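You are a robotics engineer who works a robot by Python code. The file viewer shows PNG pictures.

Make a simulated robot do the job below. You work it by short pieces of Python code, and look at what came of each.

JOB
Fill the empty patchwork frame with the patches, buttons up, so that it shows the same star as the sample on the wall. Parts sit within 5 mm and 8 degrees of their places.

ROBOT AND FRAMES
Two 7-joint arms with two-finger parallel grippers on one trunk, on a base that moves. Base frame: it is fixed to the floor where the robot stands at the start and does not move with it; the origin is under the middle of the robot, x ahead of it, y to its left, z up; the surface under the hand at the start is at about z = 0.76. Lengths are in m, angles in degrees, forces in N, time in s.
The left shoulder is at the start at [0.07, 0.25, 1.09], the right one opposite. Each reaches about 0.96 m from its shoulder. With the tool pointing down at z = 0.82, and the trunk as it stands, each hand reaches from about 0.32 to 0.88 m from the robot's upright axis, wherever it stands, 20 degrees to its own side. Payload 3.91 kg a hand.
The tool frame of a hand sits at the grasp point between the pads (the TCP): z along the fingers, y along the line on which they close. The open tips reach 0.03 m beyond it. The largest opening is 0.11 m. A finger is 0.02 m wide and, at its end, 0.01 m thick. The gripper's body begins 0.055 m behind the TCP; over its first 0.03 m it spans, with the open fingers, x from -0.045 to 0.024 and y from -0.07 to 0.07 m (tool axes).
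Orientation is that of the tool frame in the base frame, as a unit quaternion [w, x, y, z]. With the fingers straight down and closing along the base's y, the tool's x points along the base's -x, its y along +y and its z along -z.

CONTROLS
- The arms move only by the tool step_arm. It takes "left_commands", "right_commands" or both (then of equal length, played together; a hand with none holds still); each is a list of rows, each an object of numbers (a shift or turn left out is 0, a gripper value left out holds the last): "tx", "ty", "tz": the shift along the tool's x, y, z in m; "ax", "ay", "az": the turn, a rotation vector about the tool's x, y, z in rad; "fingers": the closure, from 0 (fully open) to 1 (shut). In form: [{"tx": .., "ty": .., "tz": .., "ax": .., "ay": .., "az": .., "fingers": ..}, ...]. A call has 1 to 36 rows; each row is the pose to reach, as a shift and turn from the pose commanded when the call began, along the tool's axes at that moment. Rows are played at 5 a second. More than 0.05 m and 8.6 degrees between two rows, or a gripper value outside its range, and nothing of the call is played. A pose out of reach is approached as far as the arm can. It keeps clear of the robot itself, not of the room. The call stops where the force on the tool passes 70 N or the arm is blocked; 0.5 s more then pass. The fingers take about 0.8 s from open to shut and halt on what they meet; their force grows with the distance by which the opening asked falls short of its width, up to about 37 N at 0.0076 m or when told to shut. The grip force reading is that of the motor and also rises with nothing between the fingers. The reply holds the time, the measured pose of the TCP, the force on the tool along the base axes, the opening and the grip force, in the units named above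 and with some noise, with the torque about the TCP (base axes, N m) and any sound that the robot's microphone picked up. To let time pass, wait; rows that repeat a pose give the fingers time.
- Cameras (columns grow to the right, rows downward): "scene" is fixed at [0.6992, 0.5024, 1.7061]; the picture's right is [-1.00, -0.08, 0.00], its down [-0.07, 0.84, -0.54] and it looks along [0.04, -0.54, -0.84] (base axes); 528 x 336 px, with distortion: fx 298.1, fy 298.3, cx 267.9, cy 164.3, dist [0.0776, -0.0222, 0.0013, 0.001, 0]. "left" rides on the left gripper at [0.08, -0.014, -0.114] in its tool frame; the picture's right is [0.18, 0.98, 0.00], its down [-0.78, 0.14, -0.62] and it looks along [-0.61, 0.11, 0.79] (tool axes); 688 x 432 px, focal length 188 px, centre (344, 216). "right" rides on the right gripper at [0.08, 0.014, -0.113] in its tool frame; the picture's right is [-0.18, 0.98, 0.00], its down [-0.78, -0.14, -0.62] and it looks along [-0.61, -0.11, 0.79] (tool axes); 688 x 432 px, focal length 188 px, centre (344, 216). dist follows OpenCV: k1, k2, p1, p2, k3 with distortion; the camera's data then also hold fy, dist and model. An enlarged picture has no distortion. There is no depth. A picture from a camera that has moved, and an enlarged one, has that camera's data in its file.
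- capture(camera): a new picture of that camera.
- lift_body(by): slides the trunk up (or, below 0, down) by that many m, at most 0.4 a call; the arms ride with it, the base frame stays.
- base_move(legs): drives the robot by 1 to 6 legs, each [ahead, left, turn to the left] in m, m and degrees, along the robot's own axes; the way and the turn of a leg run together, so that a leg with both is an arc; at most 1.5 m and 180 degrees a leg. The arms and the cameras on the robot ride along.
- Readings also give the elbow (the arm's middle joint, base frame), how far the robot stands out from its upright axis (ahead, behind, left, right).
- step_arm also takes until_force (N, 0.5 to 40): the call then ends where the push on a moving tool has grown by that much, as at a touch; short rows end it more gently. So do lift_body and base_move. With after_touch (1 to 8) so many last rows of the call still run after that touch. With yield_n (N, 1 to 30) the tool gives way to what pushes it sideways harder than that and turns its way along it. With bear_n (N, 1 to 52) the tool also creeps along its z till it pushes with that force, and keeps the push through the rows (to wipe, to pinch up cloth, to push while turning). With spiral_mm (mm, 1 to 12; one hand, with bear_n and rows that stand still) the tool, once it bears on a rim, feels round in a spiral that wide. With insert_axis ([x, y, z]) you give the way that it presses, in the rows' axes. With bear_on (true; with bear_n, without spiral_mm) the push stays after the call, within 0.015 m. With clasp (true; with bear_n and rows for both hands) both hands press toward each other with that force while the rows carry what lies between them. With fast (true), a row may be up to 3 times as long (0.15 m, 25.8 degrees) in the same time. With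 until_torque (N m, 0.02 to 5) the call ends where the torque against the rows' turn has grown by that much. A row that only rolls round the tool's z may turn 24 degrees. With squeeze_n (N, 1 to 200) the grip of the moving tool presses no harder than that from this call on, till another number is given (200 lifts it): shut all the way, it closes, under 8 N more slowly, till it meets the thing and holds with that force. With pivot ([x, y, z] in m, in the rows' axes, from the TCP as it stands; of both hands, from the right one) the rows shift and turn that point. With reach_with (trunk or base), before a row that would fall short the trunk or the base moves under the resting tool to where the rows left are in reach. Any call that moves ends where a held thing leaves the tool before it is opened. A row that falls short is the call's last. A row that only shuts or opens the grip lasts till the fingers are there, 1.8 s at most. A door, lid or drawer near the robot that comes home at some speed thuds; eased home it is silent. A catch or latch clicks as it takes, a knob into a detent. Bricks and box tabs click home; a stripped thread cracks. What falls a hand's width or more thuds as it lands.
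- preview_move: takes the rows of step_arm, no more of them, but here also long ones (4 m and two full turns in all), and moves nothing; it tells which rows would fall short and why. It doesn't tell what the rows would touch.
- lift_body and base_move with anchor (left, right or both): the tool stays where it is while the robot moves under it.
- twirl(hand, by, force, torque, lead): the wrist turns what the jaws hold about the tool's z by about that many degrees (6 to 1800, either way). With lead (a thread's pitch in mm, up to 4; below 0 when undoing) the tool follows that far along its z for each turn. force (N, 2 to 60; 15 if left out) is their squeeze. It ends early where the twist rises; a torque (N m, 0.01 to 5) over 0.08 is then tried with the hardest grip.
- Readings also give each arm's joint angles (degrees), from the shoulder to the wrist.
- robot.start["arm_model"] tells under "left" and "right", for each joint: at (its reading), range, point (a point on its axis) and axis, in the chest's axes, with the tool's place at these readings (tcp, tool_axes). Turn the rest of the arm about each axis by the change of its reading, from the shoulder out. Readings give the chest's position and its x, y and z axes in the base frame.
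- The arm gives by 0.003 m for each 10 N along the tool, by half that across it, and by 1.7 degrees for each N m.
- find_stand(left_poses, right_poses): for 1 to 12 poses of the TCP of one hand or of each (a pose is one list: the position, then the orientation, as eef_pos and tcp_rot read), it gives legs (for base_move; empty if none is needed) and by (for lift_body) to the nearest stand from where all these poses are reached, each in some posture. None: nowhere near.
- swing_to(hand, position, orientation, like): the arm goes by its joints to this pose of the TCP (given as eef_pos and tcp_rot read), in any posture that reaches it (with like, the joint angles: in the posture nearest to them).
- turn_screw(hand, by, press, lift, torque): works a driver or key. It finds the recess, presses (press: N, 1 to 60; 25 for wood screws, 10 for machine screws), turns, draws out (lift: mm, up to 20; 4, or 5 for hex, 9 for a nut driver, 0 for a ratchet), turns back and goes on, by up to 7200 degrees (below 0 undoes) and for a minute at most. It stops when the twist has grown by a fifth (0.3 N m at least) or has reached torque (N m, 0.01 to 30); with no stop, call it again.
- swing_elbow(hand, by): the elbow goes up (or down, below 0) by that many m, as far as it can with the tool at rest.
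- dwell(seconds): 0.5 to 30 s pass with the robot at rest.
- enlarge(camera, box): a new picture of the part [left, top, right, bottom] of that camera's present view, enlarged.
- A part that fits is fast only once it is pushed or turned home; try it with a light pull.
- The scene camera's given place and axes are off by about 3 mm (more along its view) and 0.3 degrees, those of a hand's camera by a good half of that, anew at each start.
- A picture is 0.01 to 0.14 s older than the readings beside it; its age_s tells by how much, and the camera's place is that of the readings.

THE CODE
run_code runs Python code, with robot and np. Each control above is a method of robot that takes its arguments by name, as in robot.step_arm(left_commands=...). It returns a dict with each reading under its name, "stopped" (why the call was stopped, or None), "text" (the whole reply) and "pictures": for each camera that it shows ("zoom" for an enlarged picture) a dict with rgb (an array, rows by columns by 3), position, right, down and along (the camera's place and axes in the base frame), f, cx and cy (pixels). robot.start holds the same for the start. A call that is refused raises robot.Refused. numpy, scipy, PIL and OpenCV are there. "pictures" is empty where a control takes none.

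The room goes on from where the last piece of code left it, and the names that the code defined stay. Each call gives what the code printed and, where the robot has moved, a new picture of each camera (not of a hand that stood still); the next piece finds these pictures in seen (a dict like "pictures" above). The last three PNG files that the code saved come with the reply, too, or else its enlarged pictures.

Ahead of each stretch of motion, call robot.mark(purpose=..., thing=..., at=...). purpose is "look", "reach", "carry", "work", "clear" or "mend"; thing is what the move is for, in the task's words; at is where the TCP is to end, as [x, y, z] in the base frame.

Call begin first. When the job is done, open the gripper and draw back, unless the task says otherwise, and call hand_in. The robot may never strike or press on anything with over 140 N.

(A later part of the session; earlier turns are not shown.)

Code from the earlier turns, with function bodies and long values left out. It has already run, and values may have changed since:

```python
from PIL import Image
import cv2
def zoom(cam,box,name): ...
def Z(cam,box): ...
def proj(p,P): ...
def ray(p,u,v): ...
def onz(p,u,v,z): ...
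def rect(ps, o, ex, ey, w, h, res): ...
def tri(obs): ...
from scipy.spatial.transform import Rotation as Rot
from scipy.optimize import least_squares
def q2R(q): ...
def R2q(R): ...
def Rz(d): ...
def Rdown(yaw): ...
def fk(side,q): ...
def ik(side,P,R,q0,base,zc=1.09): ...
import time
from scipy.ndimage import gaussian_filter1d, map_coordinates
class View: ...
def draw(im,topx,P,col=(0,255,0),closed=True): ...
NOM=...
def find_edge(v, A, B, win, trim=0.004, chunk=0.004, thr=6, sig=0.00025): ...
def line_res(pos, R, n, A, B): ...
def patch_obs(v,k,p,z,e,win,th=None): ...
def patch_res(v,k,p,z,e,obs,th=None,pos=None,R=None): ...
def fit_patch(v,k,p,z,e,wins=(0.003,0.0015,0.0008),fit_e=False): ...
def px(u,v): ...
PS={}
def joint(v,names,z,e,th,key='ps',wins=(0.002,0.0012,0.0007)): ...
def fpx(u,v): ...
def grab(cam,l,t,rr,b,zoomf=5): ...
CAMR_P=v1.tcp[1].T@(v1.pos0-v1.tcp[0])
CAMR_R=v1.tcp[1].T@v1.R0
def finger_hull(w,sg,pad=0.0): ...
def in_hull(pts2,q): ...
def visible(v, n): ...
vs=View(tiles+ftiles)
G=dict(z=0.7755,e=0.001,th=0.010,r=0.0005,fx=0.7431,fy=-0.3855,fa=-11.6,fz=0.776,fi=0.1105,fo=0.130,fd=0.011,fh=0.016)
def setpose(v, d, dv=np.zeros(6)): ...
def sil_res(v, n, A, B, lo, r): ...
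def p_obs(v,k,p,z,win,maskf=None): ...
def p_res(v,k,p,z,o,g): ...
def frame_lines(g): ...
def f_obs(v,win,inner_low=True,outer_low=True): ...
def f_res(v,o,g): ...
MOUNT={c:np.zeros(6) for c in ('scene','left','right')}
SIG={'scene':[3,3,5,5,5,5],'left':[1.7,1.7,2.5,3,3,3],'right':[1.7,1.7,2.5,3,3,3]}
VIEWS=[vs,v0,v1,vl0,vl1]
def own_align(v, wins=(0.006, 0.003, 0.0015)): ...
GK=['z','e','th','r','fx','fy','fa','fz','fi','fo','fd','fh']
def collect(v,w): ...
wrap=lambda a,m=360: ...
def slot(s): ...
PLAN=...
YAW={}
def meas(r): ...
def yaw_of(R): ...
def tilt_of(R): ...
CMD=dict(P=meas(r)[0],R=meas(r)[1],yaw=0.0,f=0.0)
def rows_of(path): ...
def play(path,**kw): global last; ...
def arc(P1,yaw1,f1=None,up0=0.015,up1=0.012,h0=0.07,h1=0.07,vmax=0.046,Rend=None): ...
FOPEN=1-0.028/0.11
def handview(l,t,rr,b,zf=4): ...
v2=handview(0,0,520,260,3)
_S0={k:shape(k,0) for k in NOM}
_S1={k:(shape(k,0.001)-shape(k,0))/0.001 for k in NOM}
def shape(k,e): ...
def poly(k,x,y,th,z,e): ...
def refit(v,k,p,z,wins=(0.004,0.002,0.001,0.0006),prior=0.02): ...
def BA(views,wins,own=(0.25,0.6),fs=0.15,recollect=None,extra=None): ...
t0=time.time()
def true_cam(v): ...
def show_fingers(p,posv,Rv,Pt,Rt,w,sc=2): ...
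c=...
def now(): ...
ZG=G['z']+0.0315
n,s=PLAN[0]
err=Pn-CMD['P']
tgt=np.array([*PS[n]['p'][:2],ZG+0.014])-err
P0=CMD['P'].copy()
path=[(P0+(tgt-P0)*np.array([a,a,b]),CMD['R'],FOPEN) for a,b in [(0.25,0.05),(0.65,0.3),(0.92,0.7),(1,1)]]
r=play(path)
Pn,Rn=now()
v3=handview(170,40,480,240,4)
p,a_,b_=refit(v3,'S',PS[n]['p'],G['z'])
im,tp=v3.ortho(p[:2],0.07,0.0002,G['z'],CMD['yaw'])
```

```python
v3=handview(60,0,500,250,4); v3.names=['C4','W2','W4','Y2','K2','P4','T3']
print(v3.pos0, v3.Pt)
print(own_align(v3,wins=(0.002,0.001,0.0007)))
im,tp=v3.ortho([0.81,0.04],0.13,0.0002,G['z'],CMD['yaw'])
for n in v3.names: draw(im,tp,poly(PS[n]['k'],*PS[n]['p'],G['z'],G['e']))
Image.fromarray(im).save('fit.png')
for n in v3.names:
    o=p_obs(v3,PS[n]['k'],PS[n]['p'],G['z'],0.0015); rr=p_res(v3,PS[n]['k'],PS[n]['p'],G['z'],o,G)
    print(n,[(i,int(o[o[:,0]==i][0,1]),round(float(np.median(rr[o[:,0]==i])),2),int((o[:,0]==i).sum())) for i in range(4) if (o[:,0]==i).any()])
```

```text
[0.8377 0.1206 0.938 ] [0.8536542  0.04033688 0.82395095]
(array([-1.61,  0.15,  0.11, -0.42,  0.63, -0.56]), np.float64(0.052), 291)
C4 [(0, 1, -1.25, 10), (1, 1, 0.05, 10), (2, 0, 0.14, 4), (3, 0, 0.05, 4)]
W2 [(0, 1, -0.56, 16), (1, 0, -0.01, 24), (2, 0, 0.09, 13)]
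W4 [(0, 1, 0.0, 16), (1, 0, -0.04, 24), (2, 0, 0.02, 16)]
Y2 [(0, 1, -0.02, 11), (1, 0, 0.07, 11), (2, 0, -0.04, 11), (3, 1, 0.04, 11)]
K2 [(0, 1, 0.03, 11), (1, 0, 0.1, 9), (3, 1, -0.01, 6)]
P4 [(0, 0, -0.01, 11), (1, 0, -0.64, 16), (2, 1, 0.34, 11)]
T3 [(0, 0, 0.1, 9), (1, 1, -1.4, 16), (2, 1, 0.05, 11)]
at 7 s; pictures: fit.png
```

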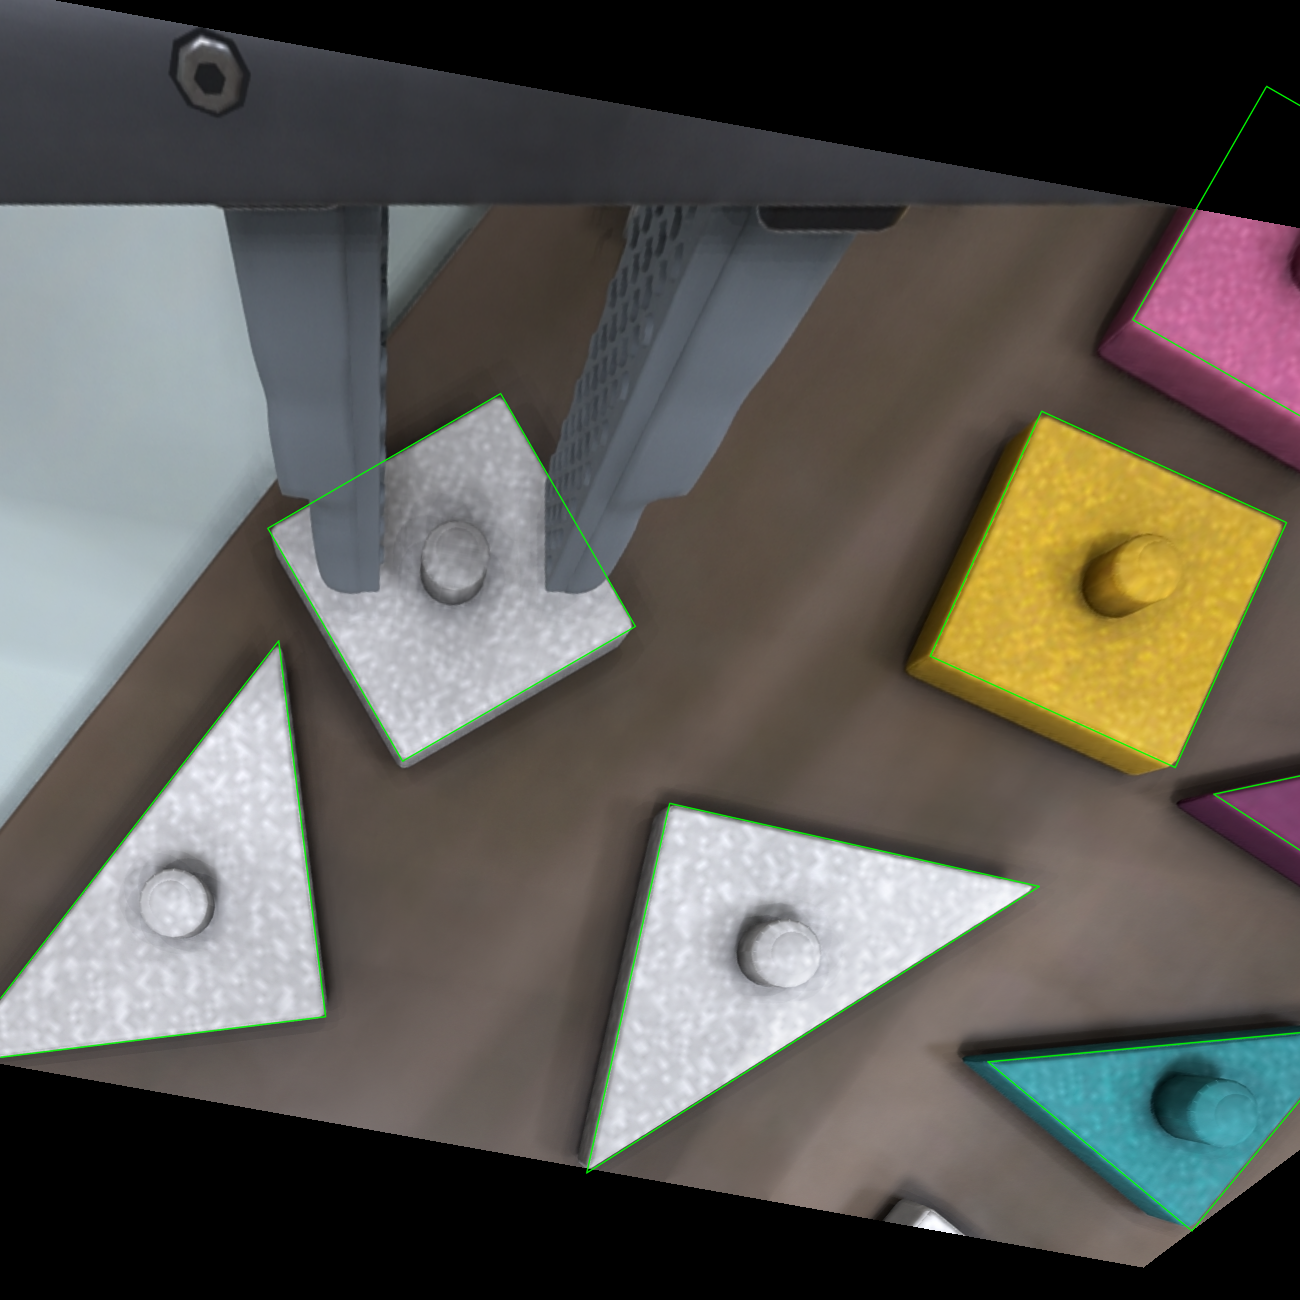

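```python
print([t['age_s'] for t in v3.tiles][:3])
r=robot.dwell(seconds=1.0); last=r
print(r['time_s'],r['right_eef_pos'],r['right_tcp_rot'],r['right_joint angles'],r['chest position'],r['chest axes'])
Pn,Rn=now(); print(Pn,yaw_of(Rn),tilt_of(Rn))
v4=handview(60,0,500,250,4); v4.names=['C4','W2','W4','Y2','K2','P4','T3']
print(own_align(v4,wins=(0.002,0.001,0.0007)))
print(v3.pos,v4.pos,v4.pos0)
```

```text
[0.025, 0.025, 0.025]
8.4 [0.8519, 0.0416, 0.8243] [0.001, 0.566, 0.825, -0.001] [78.3, 32.2, -81.7, 82.1, -100.3, 90.4, -62.0] [0.1833, 0.2224, 1.0857] [[1.0, -0.0005, -0.0042], [0.0005, 1.0, -0.0005], [0.0042, 0.0005, 1.0]]
[0.85375607 0.04078662 0.82381622] -68.905306400187 [-0.12  0.04]
(array([-1.66,  0.08,  0.16, -0.31,  0.67, -0.52]), np.float64(0.051), 290)
[0.83732943 0.12004492 0.93890038] [0.83737803 0.12037086 0.93885221] [0.8378 0.121  0.9379]
at 8 s; pictures: scene, 139_zoom.png, 140_zoom.png, 141_zoom.png
```

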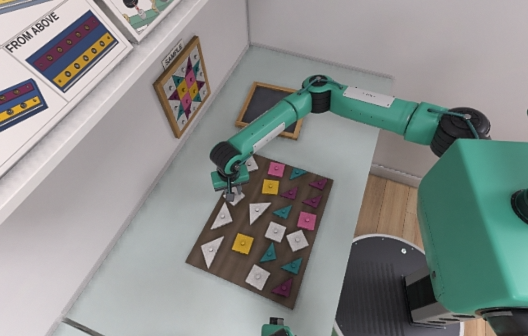

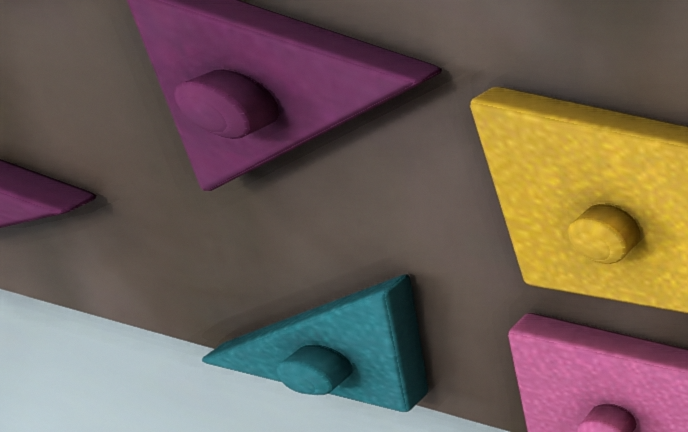

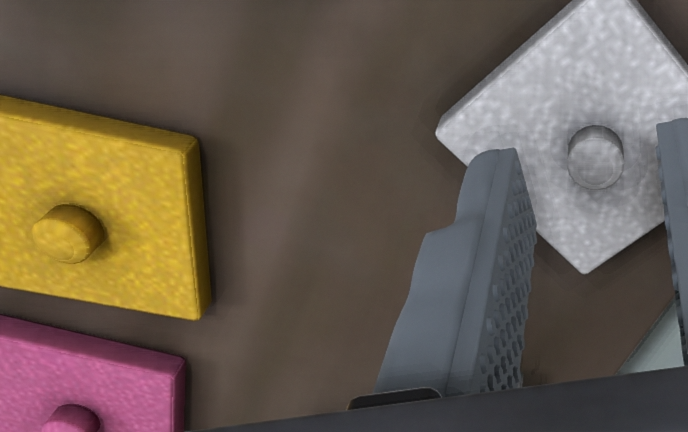

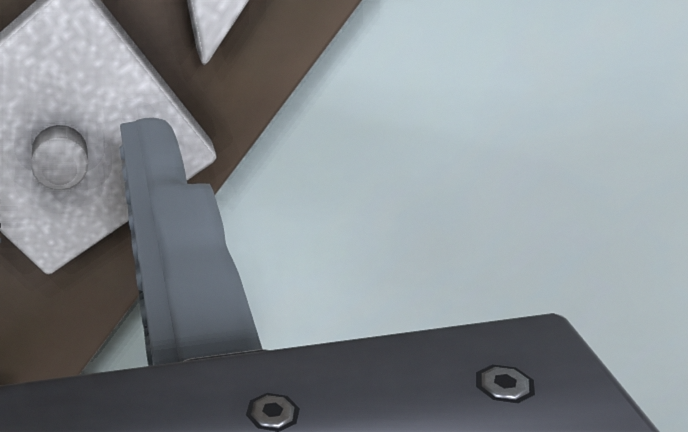

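```python
TC_P=v2.Rt.T@(v2.pos-v2.Pt); TC_R=v2.Rt.T@v2.R
def tool_of(v):
    Rt=v.R@TC_R.T; return v.pos-Rt@TC_P,Rt
def search(v,k,p,z,rng=0.003,rth=3.0,occl=None):
    V=poly(k,*p,z,G['e']); st=0.0001; dd=np.arange(-int((rng+0.005)/st),int((rng+0.011)/st))*st
    xs=np.arange(-rng,rng+1e-9,max(0.00015,rng/30)); ts=np.radians(np.arange(-rth,rth+1e-9,max(0.25,rth/16)))
    X,Y,T=np.meshgrid(xs,xs,ts,indexing='ij'); S=np.zeros(X.shape); cnt=0
    for i in range(len(V)):
        A,B=V[i],V[(i+1)%len(V)]; L=np.linalg.norm(B-A); u=(B-A)/L; nr=np.array([u[1],-u[0],0])
        nc=int((L-0.008)/0.004); ss=np.linspace(0.004,L-0.004,nc*8).reshape(nc,8)
        im=v.sample(A+ss[...,None,None]*u+dd[:,None]*nr).mean(1)
        ta=((v.pos-A)@nr)/(v.pos[2]-z); al=np.arctan(abs(ta)); bev=G['r']*(1-(1-np.sin(al))/np.cos(al))
        ex=[(-bev,1.0)] if ta<=0 else [(ta*G['th']-bev,1.0)]+([(-0.0002,0.6)] if ta*G['th']>0.0006 else [])
        for j in range(nc):
            M=A+ss[j].mean()*u
            if np.isnan(im[j]).any() or not visible(v,v.norm(M))[0]: continue
            g=np.sqrt(np.linalg.norm(gaussian_filter1d(im[j],2.5,axis=0,order=1),axis=1)*10+2)
            rr=M[:2]-p[:2]; D=nr[0]*(X-T*rr[1])+nr[1]*(Y+T*rr[0]); cnt+=1
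            for d0,w in ex: S+=w*np.interp(D+d0,dd,g)
    j=np.unravel_index(S.argmax(),S.shape)
    return np.array(p)+[X[j],Y[j],np.degrees(T[j])],S.max()/max(cnt,1)
def fit2(v,k,p,z,rng=0.003,rth=3.0):
    p1,sc_=search(v,k,np.array(p,float),z,rng,rth)
    p2,rs,cn=refit(v,k,p1,z,wins=(0.0005,0.0004),prior=0.3)
    return p2,dict(score=round(float(sc_),1),res=rs,n=cn,d=((p2-p1)*[1000,1000,1]).round(2).tolist())
for v in (v3,v4): v.dv=np.array([-1.6,0,0,0,0,0.])
VIEWS.append(v4)
for v in VIEWS:
    if v is not v4: setpose(v,MOUNT[v.cam],v.dv)
BA(VIEWS,(0.0005,0.0005),own=(0.8,1.0))
for nme in PS:
    if nme not in('C4','C4old'):
        p,info=fit2(vs,PS[nme]['k'],PS[nme]['p'],G['z'],0.002,2); d=(p-PS[nme]['p'])*[1000,1000,1]
        if abs(d).max()>0.3: print(nme,d.round(2),info)
p,info=fit2(v4,'S',PS['C4']['p'],G['z']); Pt,Rt=tool_of(v4); print(p,info,Pt,tilt_of(Rt),Pt[2]-0.03-G['z'])
im,tp=v4.ortho(p[:2],0.06,0.0002,G['z'],CMD['yaw']); draw(im,tp,poly('S',*p,G['z'],G['e'])); Image.fromarray(im).save('fit.png')
```

```text
{'z': 0.77862, 'e': 0.00059, 'th': 0.00897, 'r': 0.00097, 'fx': 0.74251, 'fy': -0.38016, 'fa': -11.44956, 'fz': 0.77921, 'fi': 0.11068, 'fo': 0.12949, 'fd': 0.01001, 'fh': 0.01682} [0.069, 0.063, 0.054, 0.063, 0.04, 0.05, 0.041]
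right [ 0.93  1.36  0.38 -0.91  2.84  0.44] sd [0.71 0.99 1.27 0.61 0.98 1.17] sd z 1.48
   [ 0.37  0.77 -0.31 -0.1   0.03  0.15]
   [ 0.04 -0.12  0.22  0.39 -0.33  0.08]
   [ 0.57 -0.04  0.    0.25 -0.26  0.41]
   [-1.08 -0.04  0.24 -0.12  0.34 -0.48]
W1 [-2.5  -1.38 -0.05] {'score': 12.1, 'res': 0.03, 'n': [16, 24, 16], 'd': [-0.5, -0.28, -0.55]}
P2 [ 0.76  0.67 -0.03] {'score': 7.0, 'res': 0.034, 'n': [11, 16, 0], 'd': [0.36, 0.42, -0.03]}
P3 [ 0.74  0.77 -0.29] {'score': 6.5, 'res': 0.052, 'n': [11, 16, 0], 'd': [0.34, 0.37, -0.04]}
P4 [ 0.89  0.85 -0.02] {'score': 7.0, 'res': 0.04, 'n': [11, 16, 0], 'd': [0.34, 0.6, -0.02]}
T3 [1.13 0.75 0.21] {'score': 9.7, 'res': 0.027, 'n': [11, 16, 0], 'd': [0.43, 0.35, 0.21]}
T4 [-0.1   0.06  0.3 ] {'score': 8.2, 'res': 0.06, 'n': [11, 1, 11], 'd': [-0.05, -0.04, 0.05]}
[8.52753650e-01 4.01455136e-02 1.41034418e+02] {'score': 16.9, 'res': 0.022, 'n': [10, 11, 4, 4], 'd': [-0.0, -0.02, -0.0]} [0.85238971 0.04025837 0.82388267] [-0.08  0.06] 0.01526666675505206
at 8 s; pictures: fit.png
```

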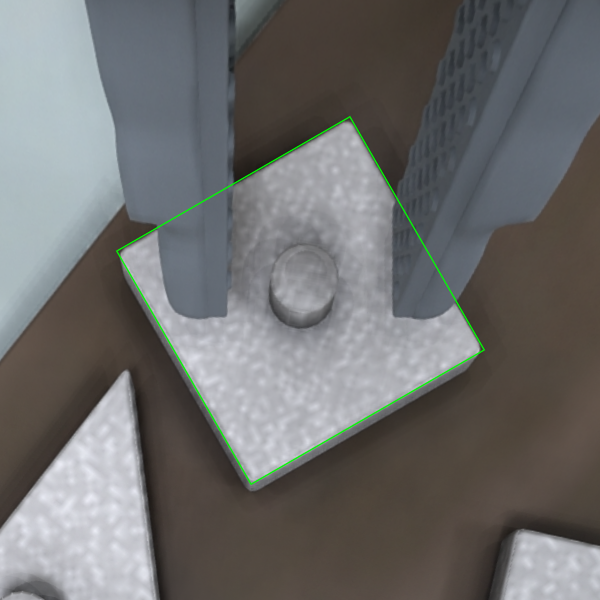

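```python
PS['C4']['p']=p
def line(dP,dyaw=0,fr=(0.35,0.75,0.95,1),frxy=None,f=None):
    P0=CMD['P'].copy(); R_=CMD['R'].copy(); frxy=frxy or fr
    return [(P0+np.array(dP)*[a,a,b],Rz(dyaw*a)@R_,CMD['f'] if f is None else f) for a,b in zip(frxy,fr)]
d=np.array([*p[:2],G['z']+0.0315])-Pt; print(d)
path=line(d,fr=(0.4,0.8,1),frxy=(0.8,1,1))
path.append((path[-1][0],path[-1][1],1.0))
r=play(path,squeeze_n=20)
v5=handview(150,60,500,250,4); v5.names=['W2','W4','Y2','K2']; v5.pos=v5.pos+[-0.001,0,0]
print(own_align(v5,wins=(0.002,0.001,0.0005)))
p,info=fit2(v5,'S',PS['C4']['p'],G['z']); Pt,Rt=tool_of(v5); print(p,info,Pt,tilt_of(Rt),Pt[2]-0.03-G['z'],v5.Pt)
im,tp=v5.ortho(p[:2],0.06,0.00015,G['z'],CMD['yaw']); draw(im,tp,poly('S',*p,G['z'],G['e'])); Image.fromarray(im).save('fit.png')
```

```text
[ 0.00036394 -0.00011286 -0.01376667]
t 10.3 tcp [0.8524 0.0429 0.81  ] err mm [-2.9  0.3  0.6] yaw -68.97 tilt [0.06 0.09] F [-0.6, 0.0, -0.4] w 0.012 20.0 q [77.4, 31.8, -82.2, 81.2, -100.9, 89.4, -62.3] el [0.5903, -0.2232, 1.0067]
(array([-0.03, -0.18,  0.51, -0.76, -0.51,  0.08]), np.float64(0.033), 141)
[8.53496470e-01 4.08391248e-02 1.41264743e+02] {'score': 16.8, 'res': 0.005, 'n': [11, 11, 1, 0], 'd': [-0.01, -0.06, -0.02]} [0.85338359 0.04053403 0.81021177] [0.05 0.2 ] 0.0015957699343339682 [0.85456368 0.04127674 0.80980982]
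at 10 s; pictures: scene, right, fit.png
```

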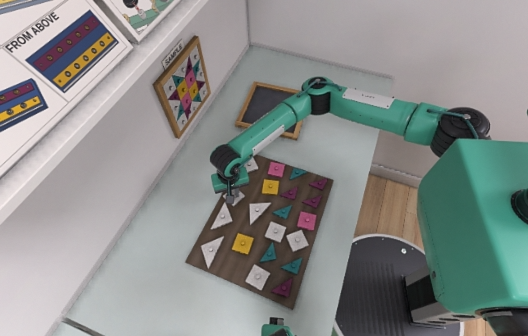

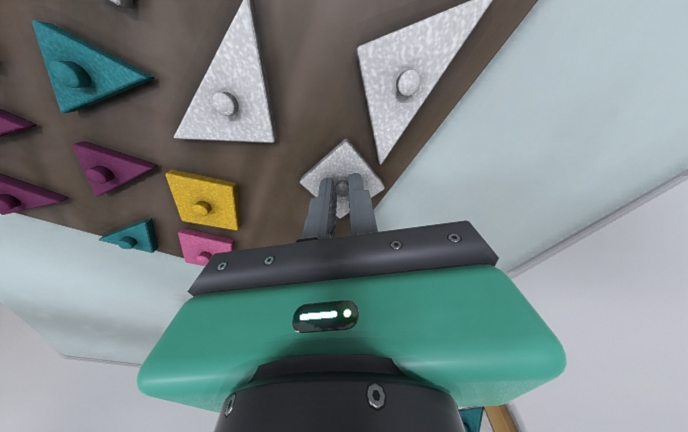

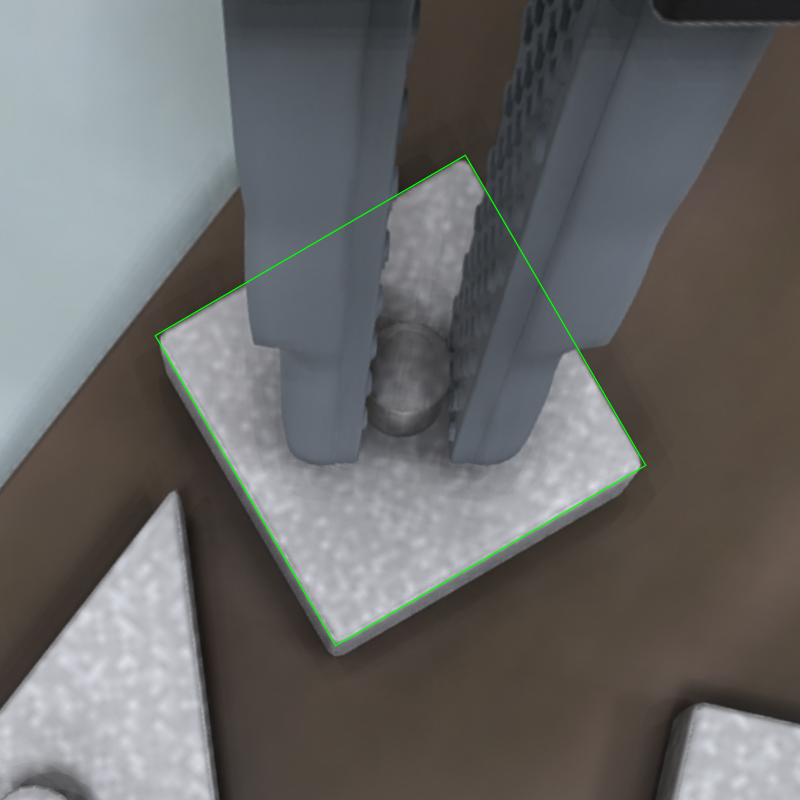

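```python
def ortho_norm(v,c,half,res,z,yaw,pts):
    R=Rz(yaw); ex=-R[:,1]; ey=-R[:,0]; w=int(2*half/res); pts=np.array(pts,float)
    return v.norm(np.array([c[0],c[1],z])+(pts[:,:1]-w/2)*res*ex+(pts[:,1:]-w/2)*res*ey)
def mkmask(polys):
    m=np.zeros((432*6,688*6),np.uint8)
    for n in polys: cv2.fillPoly(m,[np.round((n*187.7+[344,216])*6).astype(np.int32)],1)
    cv2.fillPoly(m,[np.array([[0,285],[688,190],[688,432],[0,432]])*6],1)
    return cv2.dilate(m,cv2.getStructuringElement(cv2.MORPH_ELLIPSE,(21,21)))
M12=mkmask([ortho_norm(v5,p,0.06,0.00015,G['z'],CMD['yaw'],q) for q in ([(205,-150),(222,0),(247,280),(252,347),(280,352),(285,440),(295,463),(360,465),(372,400),(385,270),(398,190),(408,100),(420,0),(430,-150)],
 [(560,-150),(525,0),(505,100),(478,200),(455,300),(448,420),(450,465),(520,462),(545,415),(562,355),(610,345),(670,220),(765,40),(900,0),(900,-150)])])
M28=mkmask([ortho_norm(v4,PS['C4']['p'],0.06,0.0002,G['z'],CMD['yaw'],q) for q in ([(60,-110),(85,0),(118,150),(128,220),(158,226),(165,295),(175,318),(228,318),(236,150),(236,-110)],
 [(495,-110),(455,0),(425,90),(405,170),(392,210),(393,318),(440,318),(462,295),(490,226),(532,220),(580,120),(690,-40),(760,-60),(760,-110)])])
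_vis_old=visible
def visible(v,n):
    n=np.atleast_2d(n)
    if v.cam!='right' or v.w>0.04: return _vis_old(v,n)
    M=M12 if v.w<0.02 else M28; q=np.round((n*187.7+[344,216])*6).astype(int)
    ok=M[q[:,1].clip(0,M.shape[0]-1),q[:,0].clip(0,M.shape[1]-1)]==0
    if getattr(v,'hide',None) is not None: ok&=~in_hull(v.hide,n)
    return ok
HOLD={}
def set_hold(v,n,p,z):
    Pt,Rt=tool_of(v); HOLD.update(n=n,k=PS[n]['k'],P=Rt.T@(np.array([p[0],p[1],z])-Pt),th=p[2]-yaw_of(Rt))
    print('hold',(HOLD['P']*1000).round(2),round(HOLD['th'],2))
def held_pose(v):
    Pt,Rt=tool_of(v); P=Pt+Rt@HOLD['P']; return np.array([P[0],P[1],HOLD['th']+yaw_of(Rt)]),P[2]
p,info=fit2(v5,'S',p,G['z'],0.001,1); print(p,info); set_hold(v5,'C4',p,G['z'])
ZTOP=G['fz']-G['fd']+G['th']
def carry(v,s,clear=0.004):
    Pt,Rt=tool_of(v); err=Pt-CMD['P']; p,z=held_pose(v); t=slot(s)
    d=wrap(t[2]-p[2],90 if HOLD['k']=='S' else 360)
    if HOLD['n']=='P1' and d>0: d-=360
    off=Rz(d)@Rt@HOLD['P']; Pe=np.array([t[0],t[1],G['fz']+clear+G['th']])-off
    Rend=Rz(d)@Rdown(yaw_of(Rt))@Rt.T@CMD['R']
    path=arc(Pe-err+BIAS_F,CMD['yaw']+d,1.0,Rend=Rz(d)@CMD['R'],up0=0.015,up1=0.010,h0=0.05,h1=0.05)
    path.append(path[-1])
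    pv=robot.preview_move(right_commands=rows_of(path))['text']; print(len(path),'rows, turn',round(d,1),pv)
    assert 'every row' in pv
    robot.mark(purpose='carry',thing=NAME[HOLD['n'][0]],at=[float(Pe[0]),float(Pe[1]),float(Pe[2]-clear-G['fd'])])
    return play(path)
BIAS_F=np.zeros(3)
NAME={'C':'white corner patch','W':'large white triangle patch','T':'teal triangle patch','P':'purple triangle patch','K':'pink square patch','Y':'yellow square patch'}
r=carry(v5,'corner_TR',0.005)
```

```text
[8.53503872e-01 4.08152154e-02 1.41282050e+02] {'score': 16.6, 'res': 0.02, 'n': [11, 11, 3, 3], 'd': [-0.04, -0.07, 0.02]}
hold [ 0.31  0.28 31.59] 210.3
17 rows, turn 27.3 every row is in reach
t 14.9 tcp [ 0.8071 -0.476   0.8244] err mm [-1.9 -0.3  0.4] yaw -41.84 tilt [ 0.21 -0.08] F [0.0, 0.0, 0.5] w 0.012 20.4 q [77.7, 62.2, -79.4, 49.7, -94.2, 86.1, -151.0] el [0.4462, -0.3738, 1.0437]
at 15 s; pictures: scene, right
```

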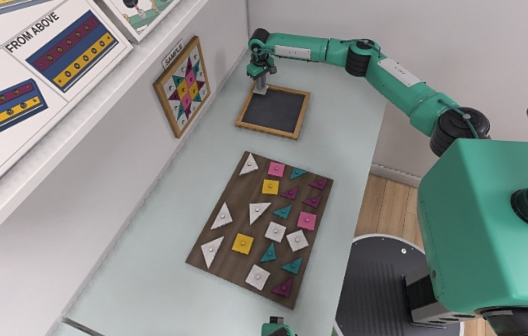

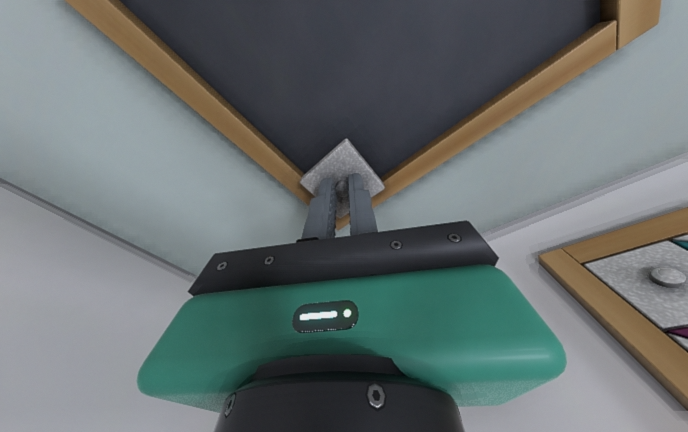

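```python
PLACED={}
def frame_obs(v,w):
    o=f_obs(v,w)
    if not PLACED or not len(o): return o
    keep=np.ones(len(o),bool)
    d=np.c_[o[:,2:4],np.ones(len(o))]@v.R.T; Q=v.pos+d*((G['fz']-v.pos[2])/d[:,2])[:,None]
    for n,p in PLACED.items(): keep&=~((o[:,0]>=12)&in_hull(poly(PS[n]['k'],*p,0,-0.008)[:,:2],Q[:,:2]))
    return o[keep]
def frame_align(v,wins=(0.003,0.0015,0.0006,0.0005),sig=(3,3,0.7,1.5,1.5,3)):
    Pt,_=tool_of(v); c=np.array([Pt[0],Pt[1],G['fz']]); base=(v.pos.copy(),v.R.copy()); d=np.zeros(6)
    def app(d):
        R=Rot.from_rotvec(d[3:]*.001).as_matrix(); v.pos=c+R@(base[0]-c)+d[:3]*.001; v.R=R@base[1]
    for w in wins:
        F=frame_obs(v,w)
        if w>0.001 and PLACED: F=F[F[:,0]<8]
        def f(d): app(d); return np.r_[f_res(v,F,G),d/sig*0.25]
        s=least_squares(f,d,loss='cauchy',f_scale=max(0.12,w*150)); d=s.x; app(d)
    v.F=F; rr=f_res(v,F,G)
    print('align',d.round(2),{int(j):(int((F[:,0]==j).sum()),round(float(np.median(rr[F[:,0]==j])),2)) for j in np.unique(F[:,0])})
    return d
def hide_held(v,p,z):
    V=poly(HOLD['k'],*p,z,-0.001); v.hide=v.norm(np.vstack([V,V-[0,0,G['th']]]))
def look_place(s,zf=3,show=True):
    v=handview(20,0,668,250,zf); v.tiles.append(Z('right',[275,120,413,206])); v.tiles.append(Z('right',[275,160,413,246]))
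    p,z=held_pose(v); hide_held(v,p,z); frame_align(v); v.hide=None
    p0,z=held_pose(v); p,info=fit2(v,HOLD['k'],p0,z,0.0006,1.5); Pt,Rt=tool_of(v)
    t=slot(s); dd=t-p; dd[2]=wrap(dd[2],90 if HOLD['k']=='S' else 360)
    print('slip',((p-p0)*[1000,1000,1]).round(2),info,'clear',round((z-G['th']-G['fz'])*1000,2),'to slot',(dd*[1000,1000,1]).round(2),'tilt',tilt_of(Rt),'err',((Pt-CMD['P'])*1000).round(2))
    v.p,v.z,v.dd,v.p0=p,z,dd,p0
    if show:
        im,tp=v.ortho(t[:2],0.085,0.00017,G['fz'],G['fa'])
        for L in frame_lines(G)[[0,1,2,3,8,9,10,11]]: draw(im,tp,L,(0,200,255),False)
        for n,q in PLACED.items(): draw(im,tp,poly(PS[n]['k'],*q,ZTOP,G['e']),(255,160,0))
        draw(im,tp,poly(HOLD['k'],*p,z,G['e'])); Image.fromarray(im).save('fit.png')
    return v
v6=look_place('corner_TR')
```

```text
align [ 0.26 -1.43 -0.86 -0.08 -0.33  2.42] {0: (22, 0.02), 1: (23, 0.0), 12: (17, 0.04), 13: (18, -0.02)}
slip [ 0.01  0.04 -0.02] {'score': 18.5, 'res': 0.02, 'n': [11, 11, 3, 3], 'd': [0.01, 0.04, -0.02]} clear 3.02 to slot [-1.21  0.18  0.16] tilt [ 0.08 -0.07] err [-0.69 -2.48 -1.22]
at 15 s; pictures: fit.png
```

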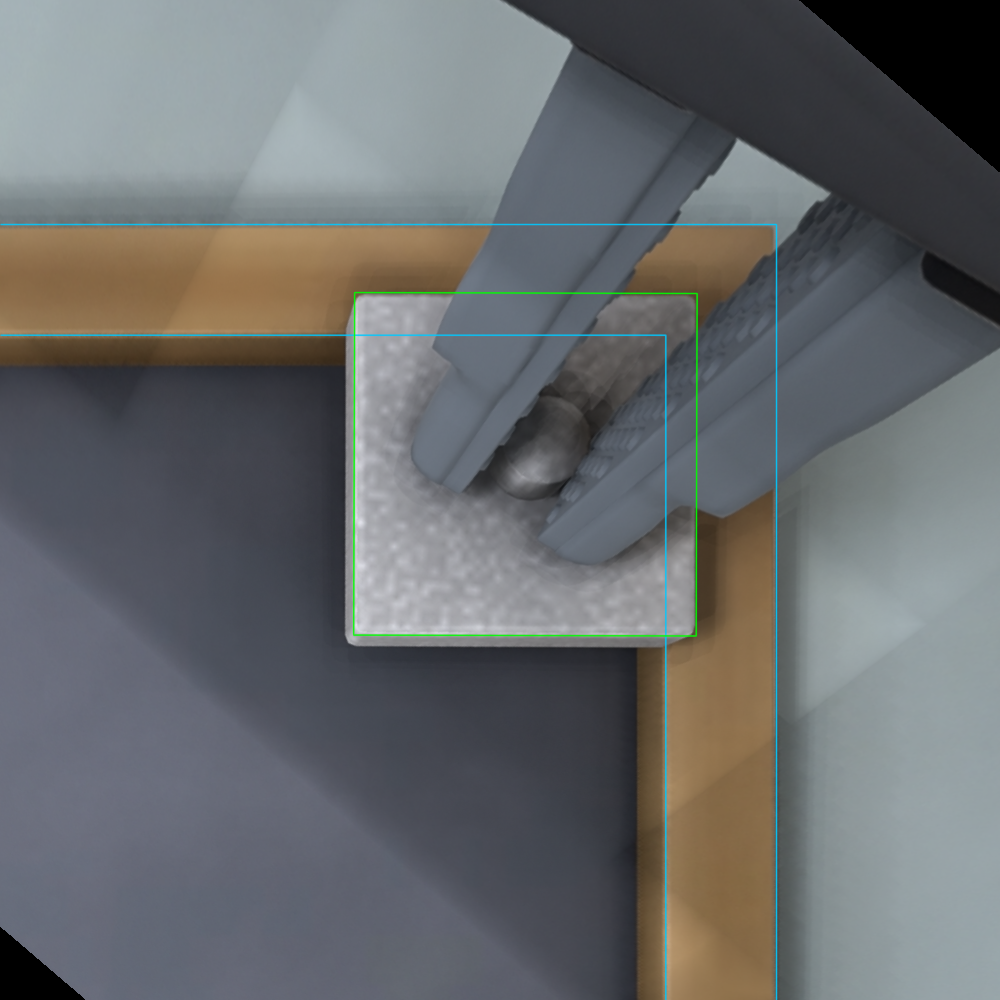

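```python
def lower(v,extra=0.0006,bias=(0,0)):
    d=np.array([v.dd[0]+bias[0],v.dd[1]+bias[1],ZTOP-v.z-extra])
    path=line(d,v.dd[2],fr=(0.04,0.2,0.55,0.85,1,1),frxy=(1,1,1,1,1,1))
    return play(path,until_force=6)
r=lower(v6)
v7=look_place('corner_TR'); print(v7.Pt,v6.Pt,tool_of(v7)[0])
```

```text
t 16.2 tcp [ 0.8066 -0.4753  0.8121] err mm [-1.2  0.2  1.7] yaw -41.47 tilt [ 0.21 -0.08] F [0.5, 0.1, -0.3] w 0.012 19.9 q [76.4, 62.1, -79.4, 49.5, -93.8, 84.8, -151.6] el [0.4483, -0.3741, 1.0405]
align [ 0.88 -0.49 -0.96  0.21 -2.27  1.48] {0: (20, 0.02), 1: (24, -0.0), 12: (16, 0.04), 13: (18, -0.02)}
slip [ 0.03  0.   -0.01] {'score': 17.6, 'res': 0.018, 'n': [11, 11, 3, 3], 'd': [0.03, 0.0, -0.01]} clear -10.23 to slot [-0.05 -0.25 -0.34] tilt [ 0.17 -0.06] err [-0.61 -2.19 -0.84]
[ 0.80637697 -0.47666915  0.81069109] [ 0.80807009 -0.47620669  0.82384448] [ 0.80720991 -0.4776869   0.80954943]
at 16 s; pictures: scene, right, fit.png
```

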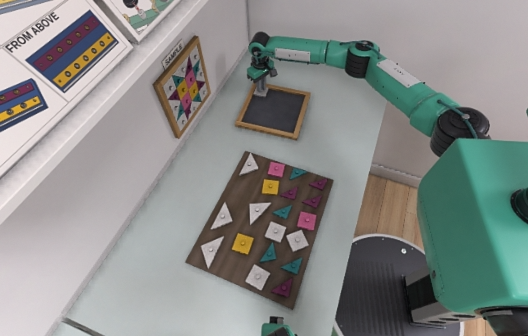

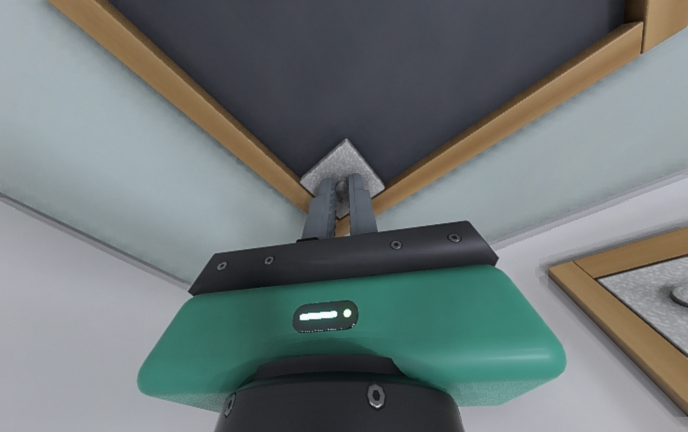

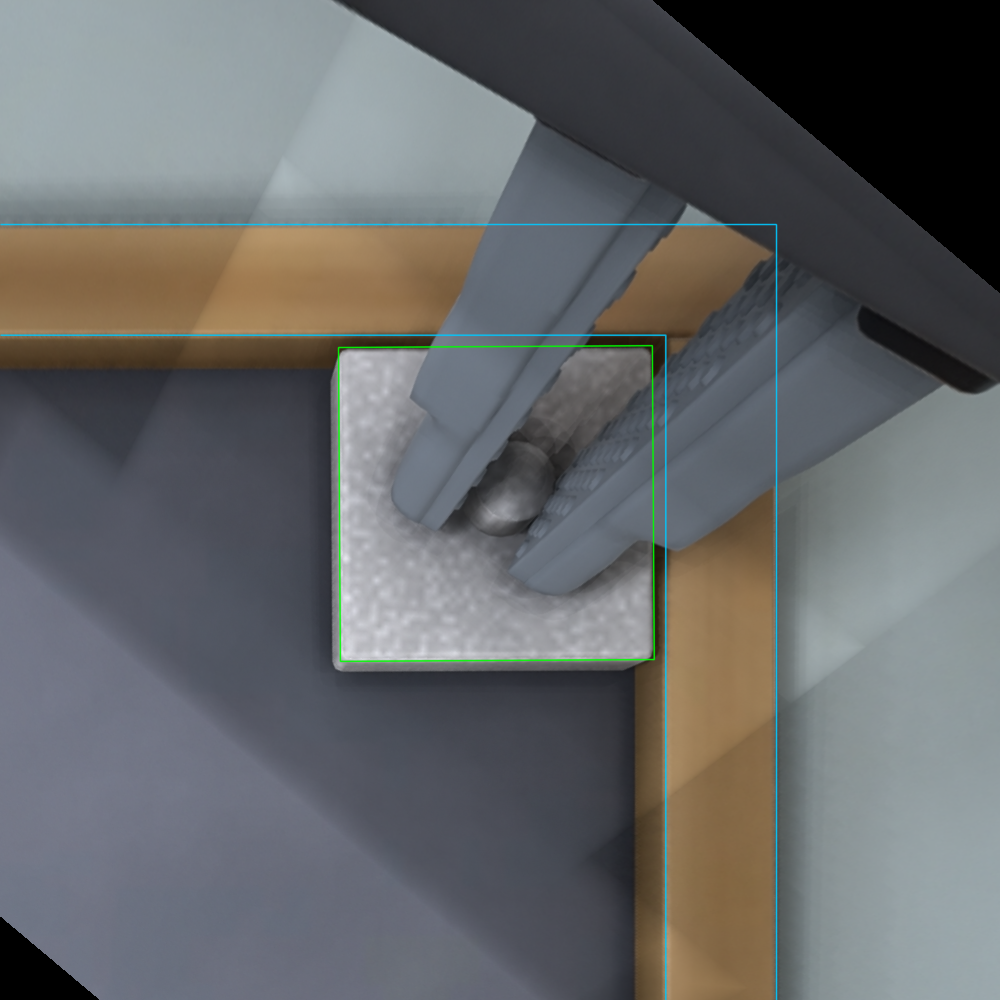

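```python
path=line([0,0,-0.002],-0.2,fr=(0.6,1,1,1))
r=play(path,until_force=4)
print(r['text'][:900]); Pn,Rn=now(); print(Pn)
```

```text
t 17.2 tcp [ 0.8052 -0.4765  0.8105] err mm [-2.6 -1.   2.1] yaw -41.47 tilt [0.15 0.07] F [0.5, -0.5, 2.1] w 0.012 19.9 q [76.3, 62.1, -79.4, 49.6, -93.9, 84.6, -151.5] el [0.4493, -0.3732, 1.0425]
time_s: 17.2
left_eef_pos: [0.6896, 0.502, 1.0367]
left_tcp_rot: [-0.001, 0.0, 1.0, 0.001]
left_wrist_force: [-0.1, -0.6, 0.0]
left_mean force: [0.04, -0.23, 0.33]
left_wrist_torque: [-0.03, -0.02, 0.01]
left_grip_width: 0.1098
left_grasp_force: 0.0
left_joint angles: [83.7, 53.2, -59.0, 112.7, 96.8, -115.4, 59.9]
left_elbow: [0.5029, 0.7819, 1.0654]
right_eef_pos: [0.8052, -0.4765, 0.8105]
right_tcp_rot: [-0.001, 0.354, 0.935, -0.001]
right_wrist_force: [0.5, -0.5, 2.1]
right_mean force: [-0.22, -0.3, 2.4]
right_wrist_torque: [-0.06, -0.08, 0.03]
right_grip_width: 0.012
right_grasp_force: 19.9
right_joint angles: [76.3, 62.1, -79.4, 49.6, -93.9, 84.6, -151.5]
right_elbow: [0.4493, -0.3732, 1.0425]
right joints allow a turn about the tool's z of: [320.0, -20.0]
trunk travel left (down, up): [-0.52, 0.42]
robot x, y, heading: [0.1815, 0.2196, -0.0]
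stands out: [0.682, 0.29, 0.643, 0.755]

[ 0.80621388 -0.47727813  0.80975633]
at 17 s; pictures: scene
```

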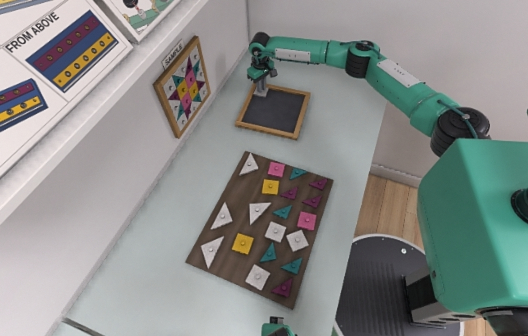

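```python
v8=look_place('corner_TR',show=False)
PS['C4old2']=dict(k='S',p=PS['C4']['p'].copy())
for v in (v2,v4):
    v.O['C4old2']=v.O.pop('C4'); v.names=[n for n in v.names if n!='C4']+['C4old2']
PS['C4']['p']=v8.p.copy()
for v in (v6,v7,v8): v.useframe=True; v.O={}
v8.O={'C4':p_obs(v8,'S',v8.p,v8.z,0.0005)}
v5.O={n:p_obs(v5,PS[n]['k'],PS[n]['p'],G['z'],0.0005) for n in v5.names}; v5.F=np.zeros((0,5))
# add the short piece of the left rail seen at the picture's edge
for v in (v6,v7,v8):
    L=frame_lines(G); ex=[]
    for j in (2,6,10,14):
        for P,g,ci,co in find_edge(v,*L[j],0.0012,trim=0.003,chunk=0.004): ex.append((j,int(j in(6,14)),*v.norm(P),g))
    ex=np.array(ex).reshape(-1,5); print([(int(e[0]),round(float(q),2)) for e,q in zip(ex,f_res(v,ex,G))])
VIEWS+= [v5,v6,v7,v8]
import inspect
class OwnW(np.ndarray): pass
_rep=np.repeat
def BA6(views,wins,own6,**kw):
    np.repeat=lambda a,n,*x,**k: (np.array(own6) if a=='own' else _rep(a,n,*x,**k)) if isinstance(a,str) else _rep(a,n,*x,**k)
    try: BA(views,wins,own='own',**kw)
    finally: np.repeat=_rep
BA6(VIEWS,(0.0005,),[0.8,0.8,0.25,1,1,1],recollect=[])
for v in (v5,v6,v7,v8): print(tool_of(v)[0],held_pose(v))
print(PS['C4']['p'],slot('corner_TR'))
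```

```text
align [ 0.82  0.2  -0.53 -0.07 -2.87  1.37] {0: (20, 0.01), 1: (24, 0.0), 12: (16, 0.02), 13: (18, -0.01)}
slip [ 0.05 -0.01 -0.03] {'score': 16.4, 'res': 0.018, 'n': [11, 11, 3, 3], 'd': [0.05, -0.01, -0.03]} clear -10.74 to slot [ 0.08 -0.29 -0.31] tilt [0.01 0.01] err [-0.84 -2.09  0.65]
[(14, -0.06)]
[(14, 0.25)]
[(14, 0.61)]
{'z': 0.77849, 'e': 0.00059, 'th': 0.00897, 'r': 0.00095, 'fx': 0.74264, 'fy': -0.38047, 'fa': -11.49023, 'fz': 0.77904, 'fi': 0.11068, 'fo': 0.12964, 'fd': 0.00993, 'fh': 0.01666} [0.07, 0.066, 0.051, 0.063, 0.039, 0.051, 0.04, 0.048, 0.046, 0.038, 0.025]
right [ 0.96  1.59  0.51 -1.17  2.55  0.49] sd [0.6  0.95 1.21 0.51 0.76 0.79] sd z 1.43
   [ 0.26  0.83 -0.22 -0.03  0.54 -0.11]
   [-0.03 -0.08  0.14  0.47 -0.2  -0.17]
   [ 0.8   0.1  -0.11  0.44 -0.44  0.22]
   [-0.82  0.1   0.09  0.01  0.27 -0.63]
   [-0.66 -0.17  0.25 -0.38  0.21 -0.39]
   [-0.32 -0.94 -0.03 -0.49  0.36  1.02]
   [ 0.27  0.11 -0.11  0.02 -0.2   0.16]
   [ 0.34  0.62 -0.   -0.07 -0.48  0.03]
[0.85368943 0.04029592 0.8099618 ] (array([8.53782864e-01, 4.05798949e-02, 1.41242471e+02]), np.float64(0.7783659682982701))
[ 0.80796805 -0.47790219  0.82370657] (array([  0.80785427,  -0.47747344, 168.31883767]), np.float64(0.7921124351863277))
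[ 0.80689012 -0.47729827  0.8104648 ] (array([  0.80668159,  -0.47686437, 168.80798676]), np.float64(0.7788712131275439))
[ 0.80681931 -0.4774127   0.80966021] (array([  0.80668558,  -0.47701152, 168.79958881]), np.float64(0.7780657878045121))
[  0.80662906  -0.47690996 168.75201402] [  0.80710994  -0.47784253 -11.49023496]
at 17 s; pictures: 180_zoom.png, 181_zoom.png, 182_zoom.png
```

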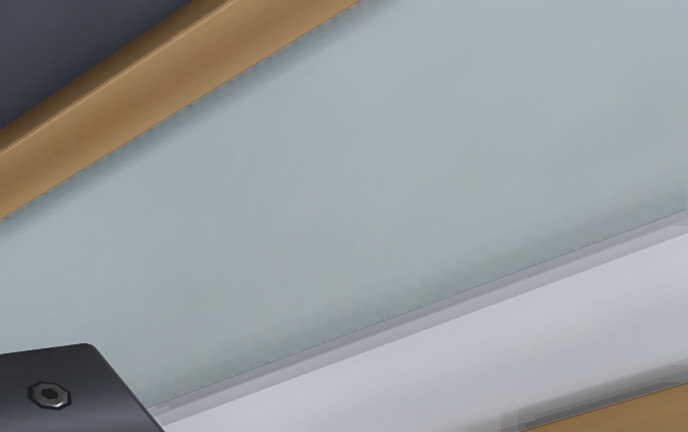

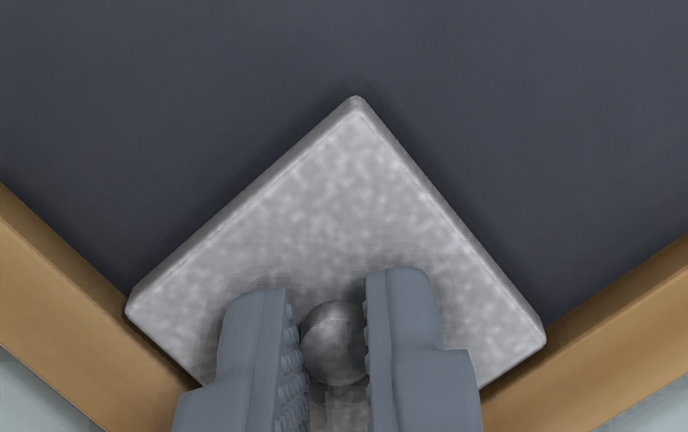

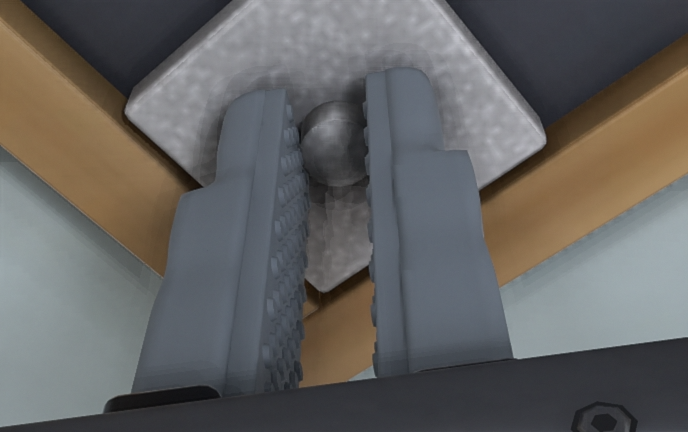

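```python
ZTOP=G['fz']-0.0008
SIGF=(3,3,0.25,1.0,1.0,1.5)
frame_align.__defaults__=(frame_align.__defaults__[0],SIGF)
r=play(line([0.0005,-0.0009,0.0004],-0.2,fr=(1,1)))
v9=look_place('corner_TR',show=False)
def release(v,n):
    PLACED[n]=v.p.copy(); Pt,_=tool_of(v)
    robot.mark(purpose='clear',thing=NAME[n[0]],at=[float(q) for q in Pt])
    return play([(CMD['P'].copy(),CMD['R'].copy(),FOPEN)])
def reach(v,n):
    Pt,Rt=tool_of(v); err=Pt-CMD['P']
    tgt=np.array([*PS[n]['p'][:2],G['z']+0.0315+0.013])
    path=arc(tgt-err,YAW[n][0],FOPEN,Rend=Rz(YAW[n][0]-CMD['yaw'])@CMD['R'],up0=0.014,up1=0.008,h0=0.04,h1=0.04)
    pv=robot.preview_move(right_commands=rows_of(path))['text']; print(len(path),'rows',pv); assert 'every row' in pv
    robot.mark(purpose='reach',thing=NAME[n[0]],at=[float(tgt[0]),float(tgt[1]),G['z']+0.0315])
    return play(path)
def look_pick(n,rng=0.004,name='pick.png'):
    v=handview(255,110,440,240,5)
    p,info=fit2(v,PS[n]['k'],PS[n]['p'],G['z'],rng,3); Pt,Rt=tool_of(v); v.p=p; v.info=info
    print(n,'vs map',((p-PS[n]['p'])*[1000,1000,1]).round(2),info,'tool off',((p[:2]-Pt[:2])*1000).round(2),'tips above',round((Pt[2]-0.03-G['z'])*1000,2),'tilt',tilt_of(Rt))
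    im,tp=v.ortho(p[:2],0.068,0.00019,G['z'],CMD['yaw']); draw(im,tp,poly(PS[n]['k'],*p,G['z'],G['e'])); Image.fromarray(im).save(name)
    return v
if abs(v9.dd[:2]).max()<0.0007:
    release(v9,'C4'); reach(v9,'W2'); vp=look_pick('W2')
```

```text
t 17.7 tcp [ 0.8054 -0.4766  0.8105] err mm [-2.9 -0.2  1.7] yaw -41.94 tilt [-0.04 -0.11] F [0.1, 0.8, 4.0] w 0.012 19.6 q [76.2, 62.0, -79.4, 49.4, -93.8, 84.5, -151.2] el [0.4493, -0.3732, 1.0425]
align [ 0.62  0.63 -1.34  0.09 -0.15  3.21] {0: (21, 0.02), 1: (24, -0.0), 12: (16, 0.03), 13: (18, -0.02)}
slip [ 0.06 -0.02 -0.02] {'score': 17.1, 'res': 0.019, 'n': [11, 11, 3, 3], 'd': [0.06, -0.02, -0.02]} clear -10.09 to slot [ 0.15 -0.56  0.15] tilt [0.06 0.03] err [-1.34 -1.27  0.72]
t 18.3 tcp [ 0.8057 -0.4771  0.8095] err mm [-2.6 -0.7  0.7] yaw -41.94 tilt [ 0.07 -0.15] F [0.2, -0.1, -0.7] w 0.0281 0.0 q [76.2, 62.0, -79.4, 49.2, -93.8, 84.6, -151.3] el [0.4493, -0.3732, 1.0425]
18 rows every row is in reach
t 23.1 tcp [0.8794 0.1213 0.8236] err mm [-1.4 -0.7  1.3] yaw -58.57 tilt [0.21 0.14] F [0.3, 0.2, 0.1] w 0.0281 0.0 q [79.2, 20.6, -81.9, 71.7, -101.0, 90.9, -71.2] el [0.626, -0.1518, 1.0149]
W2 vs map [-1.1  -1.36 -0.05] {'score': 16.6, 'res': 0.022, 'n': [4, 19, 16], 'd': [0.05, 0.09, -0.05]} tool off [0.52 1.13] tips above 14.89 tilt [0.27 0.12]
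at 23 s; pictures: scene, right, pick.png
```

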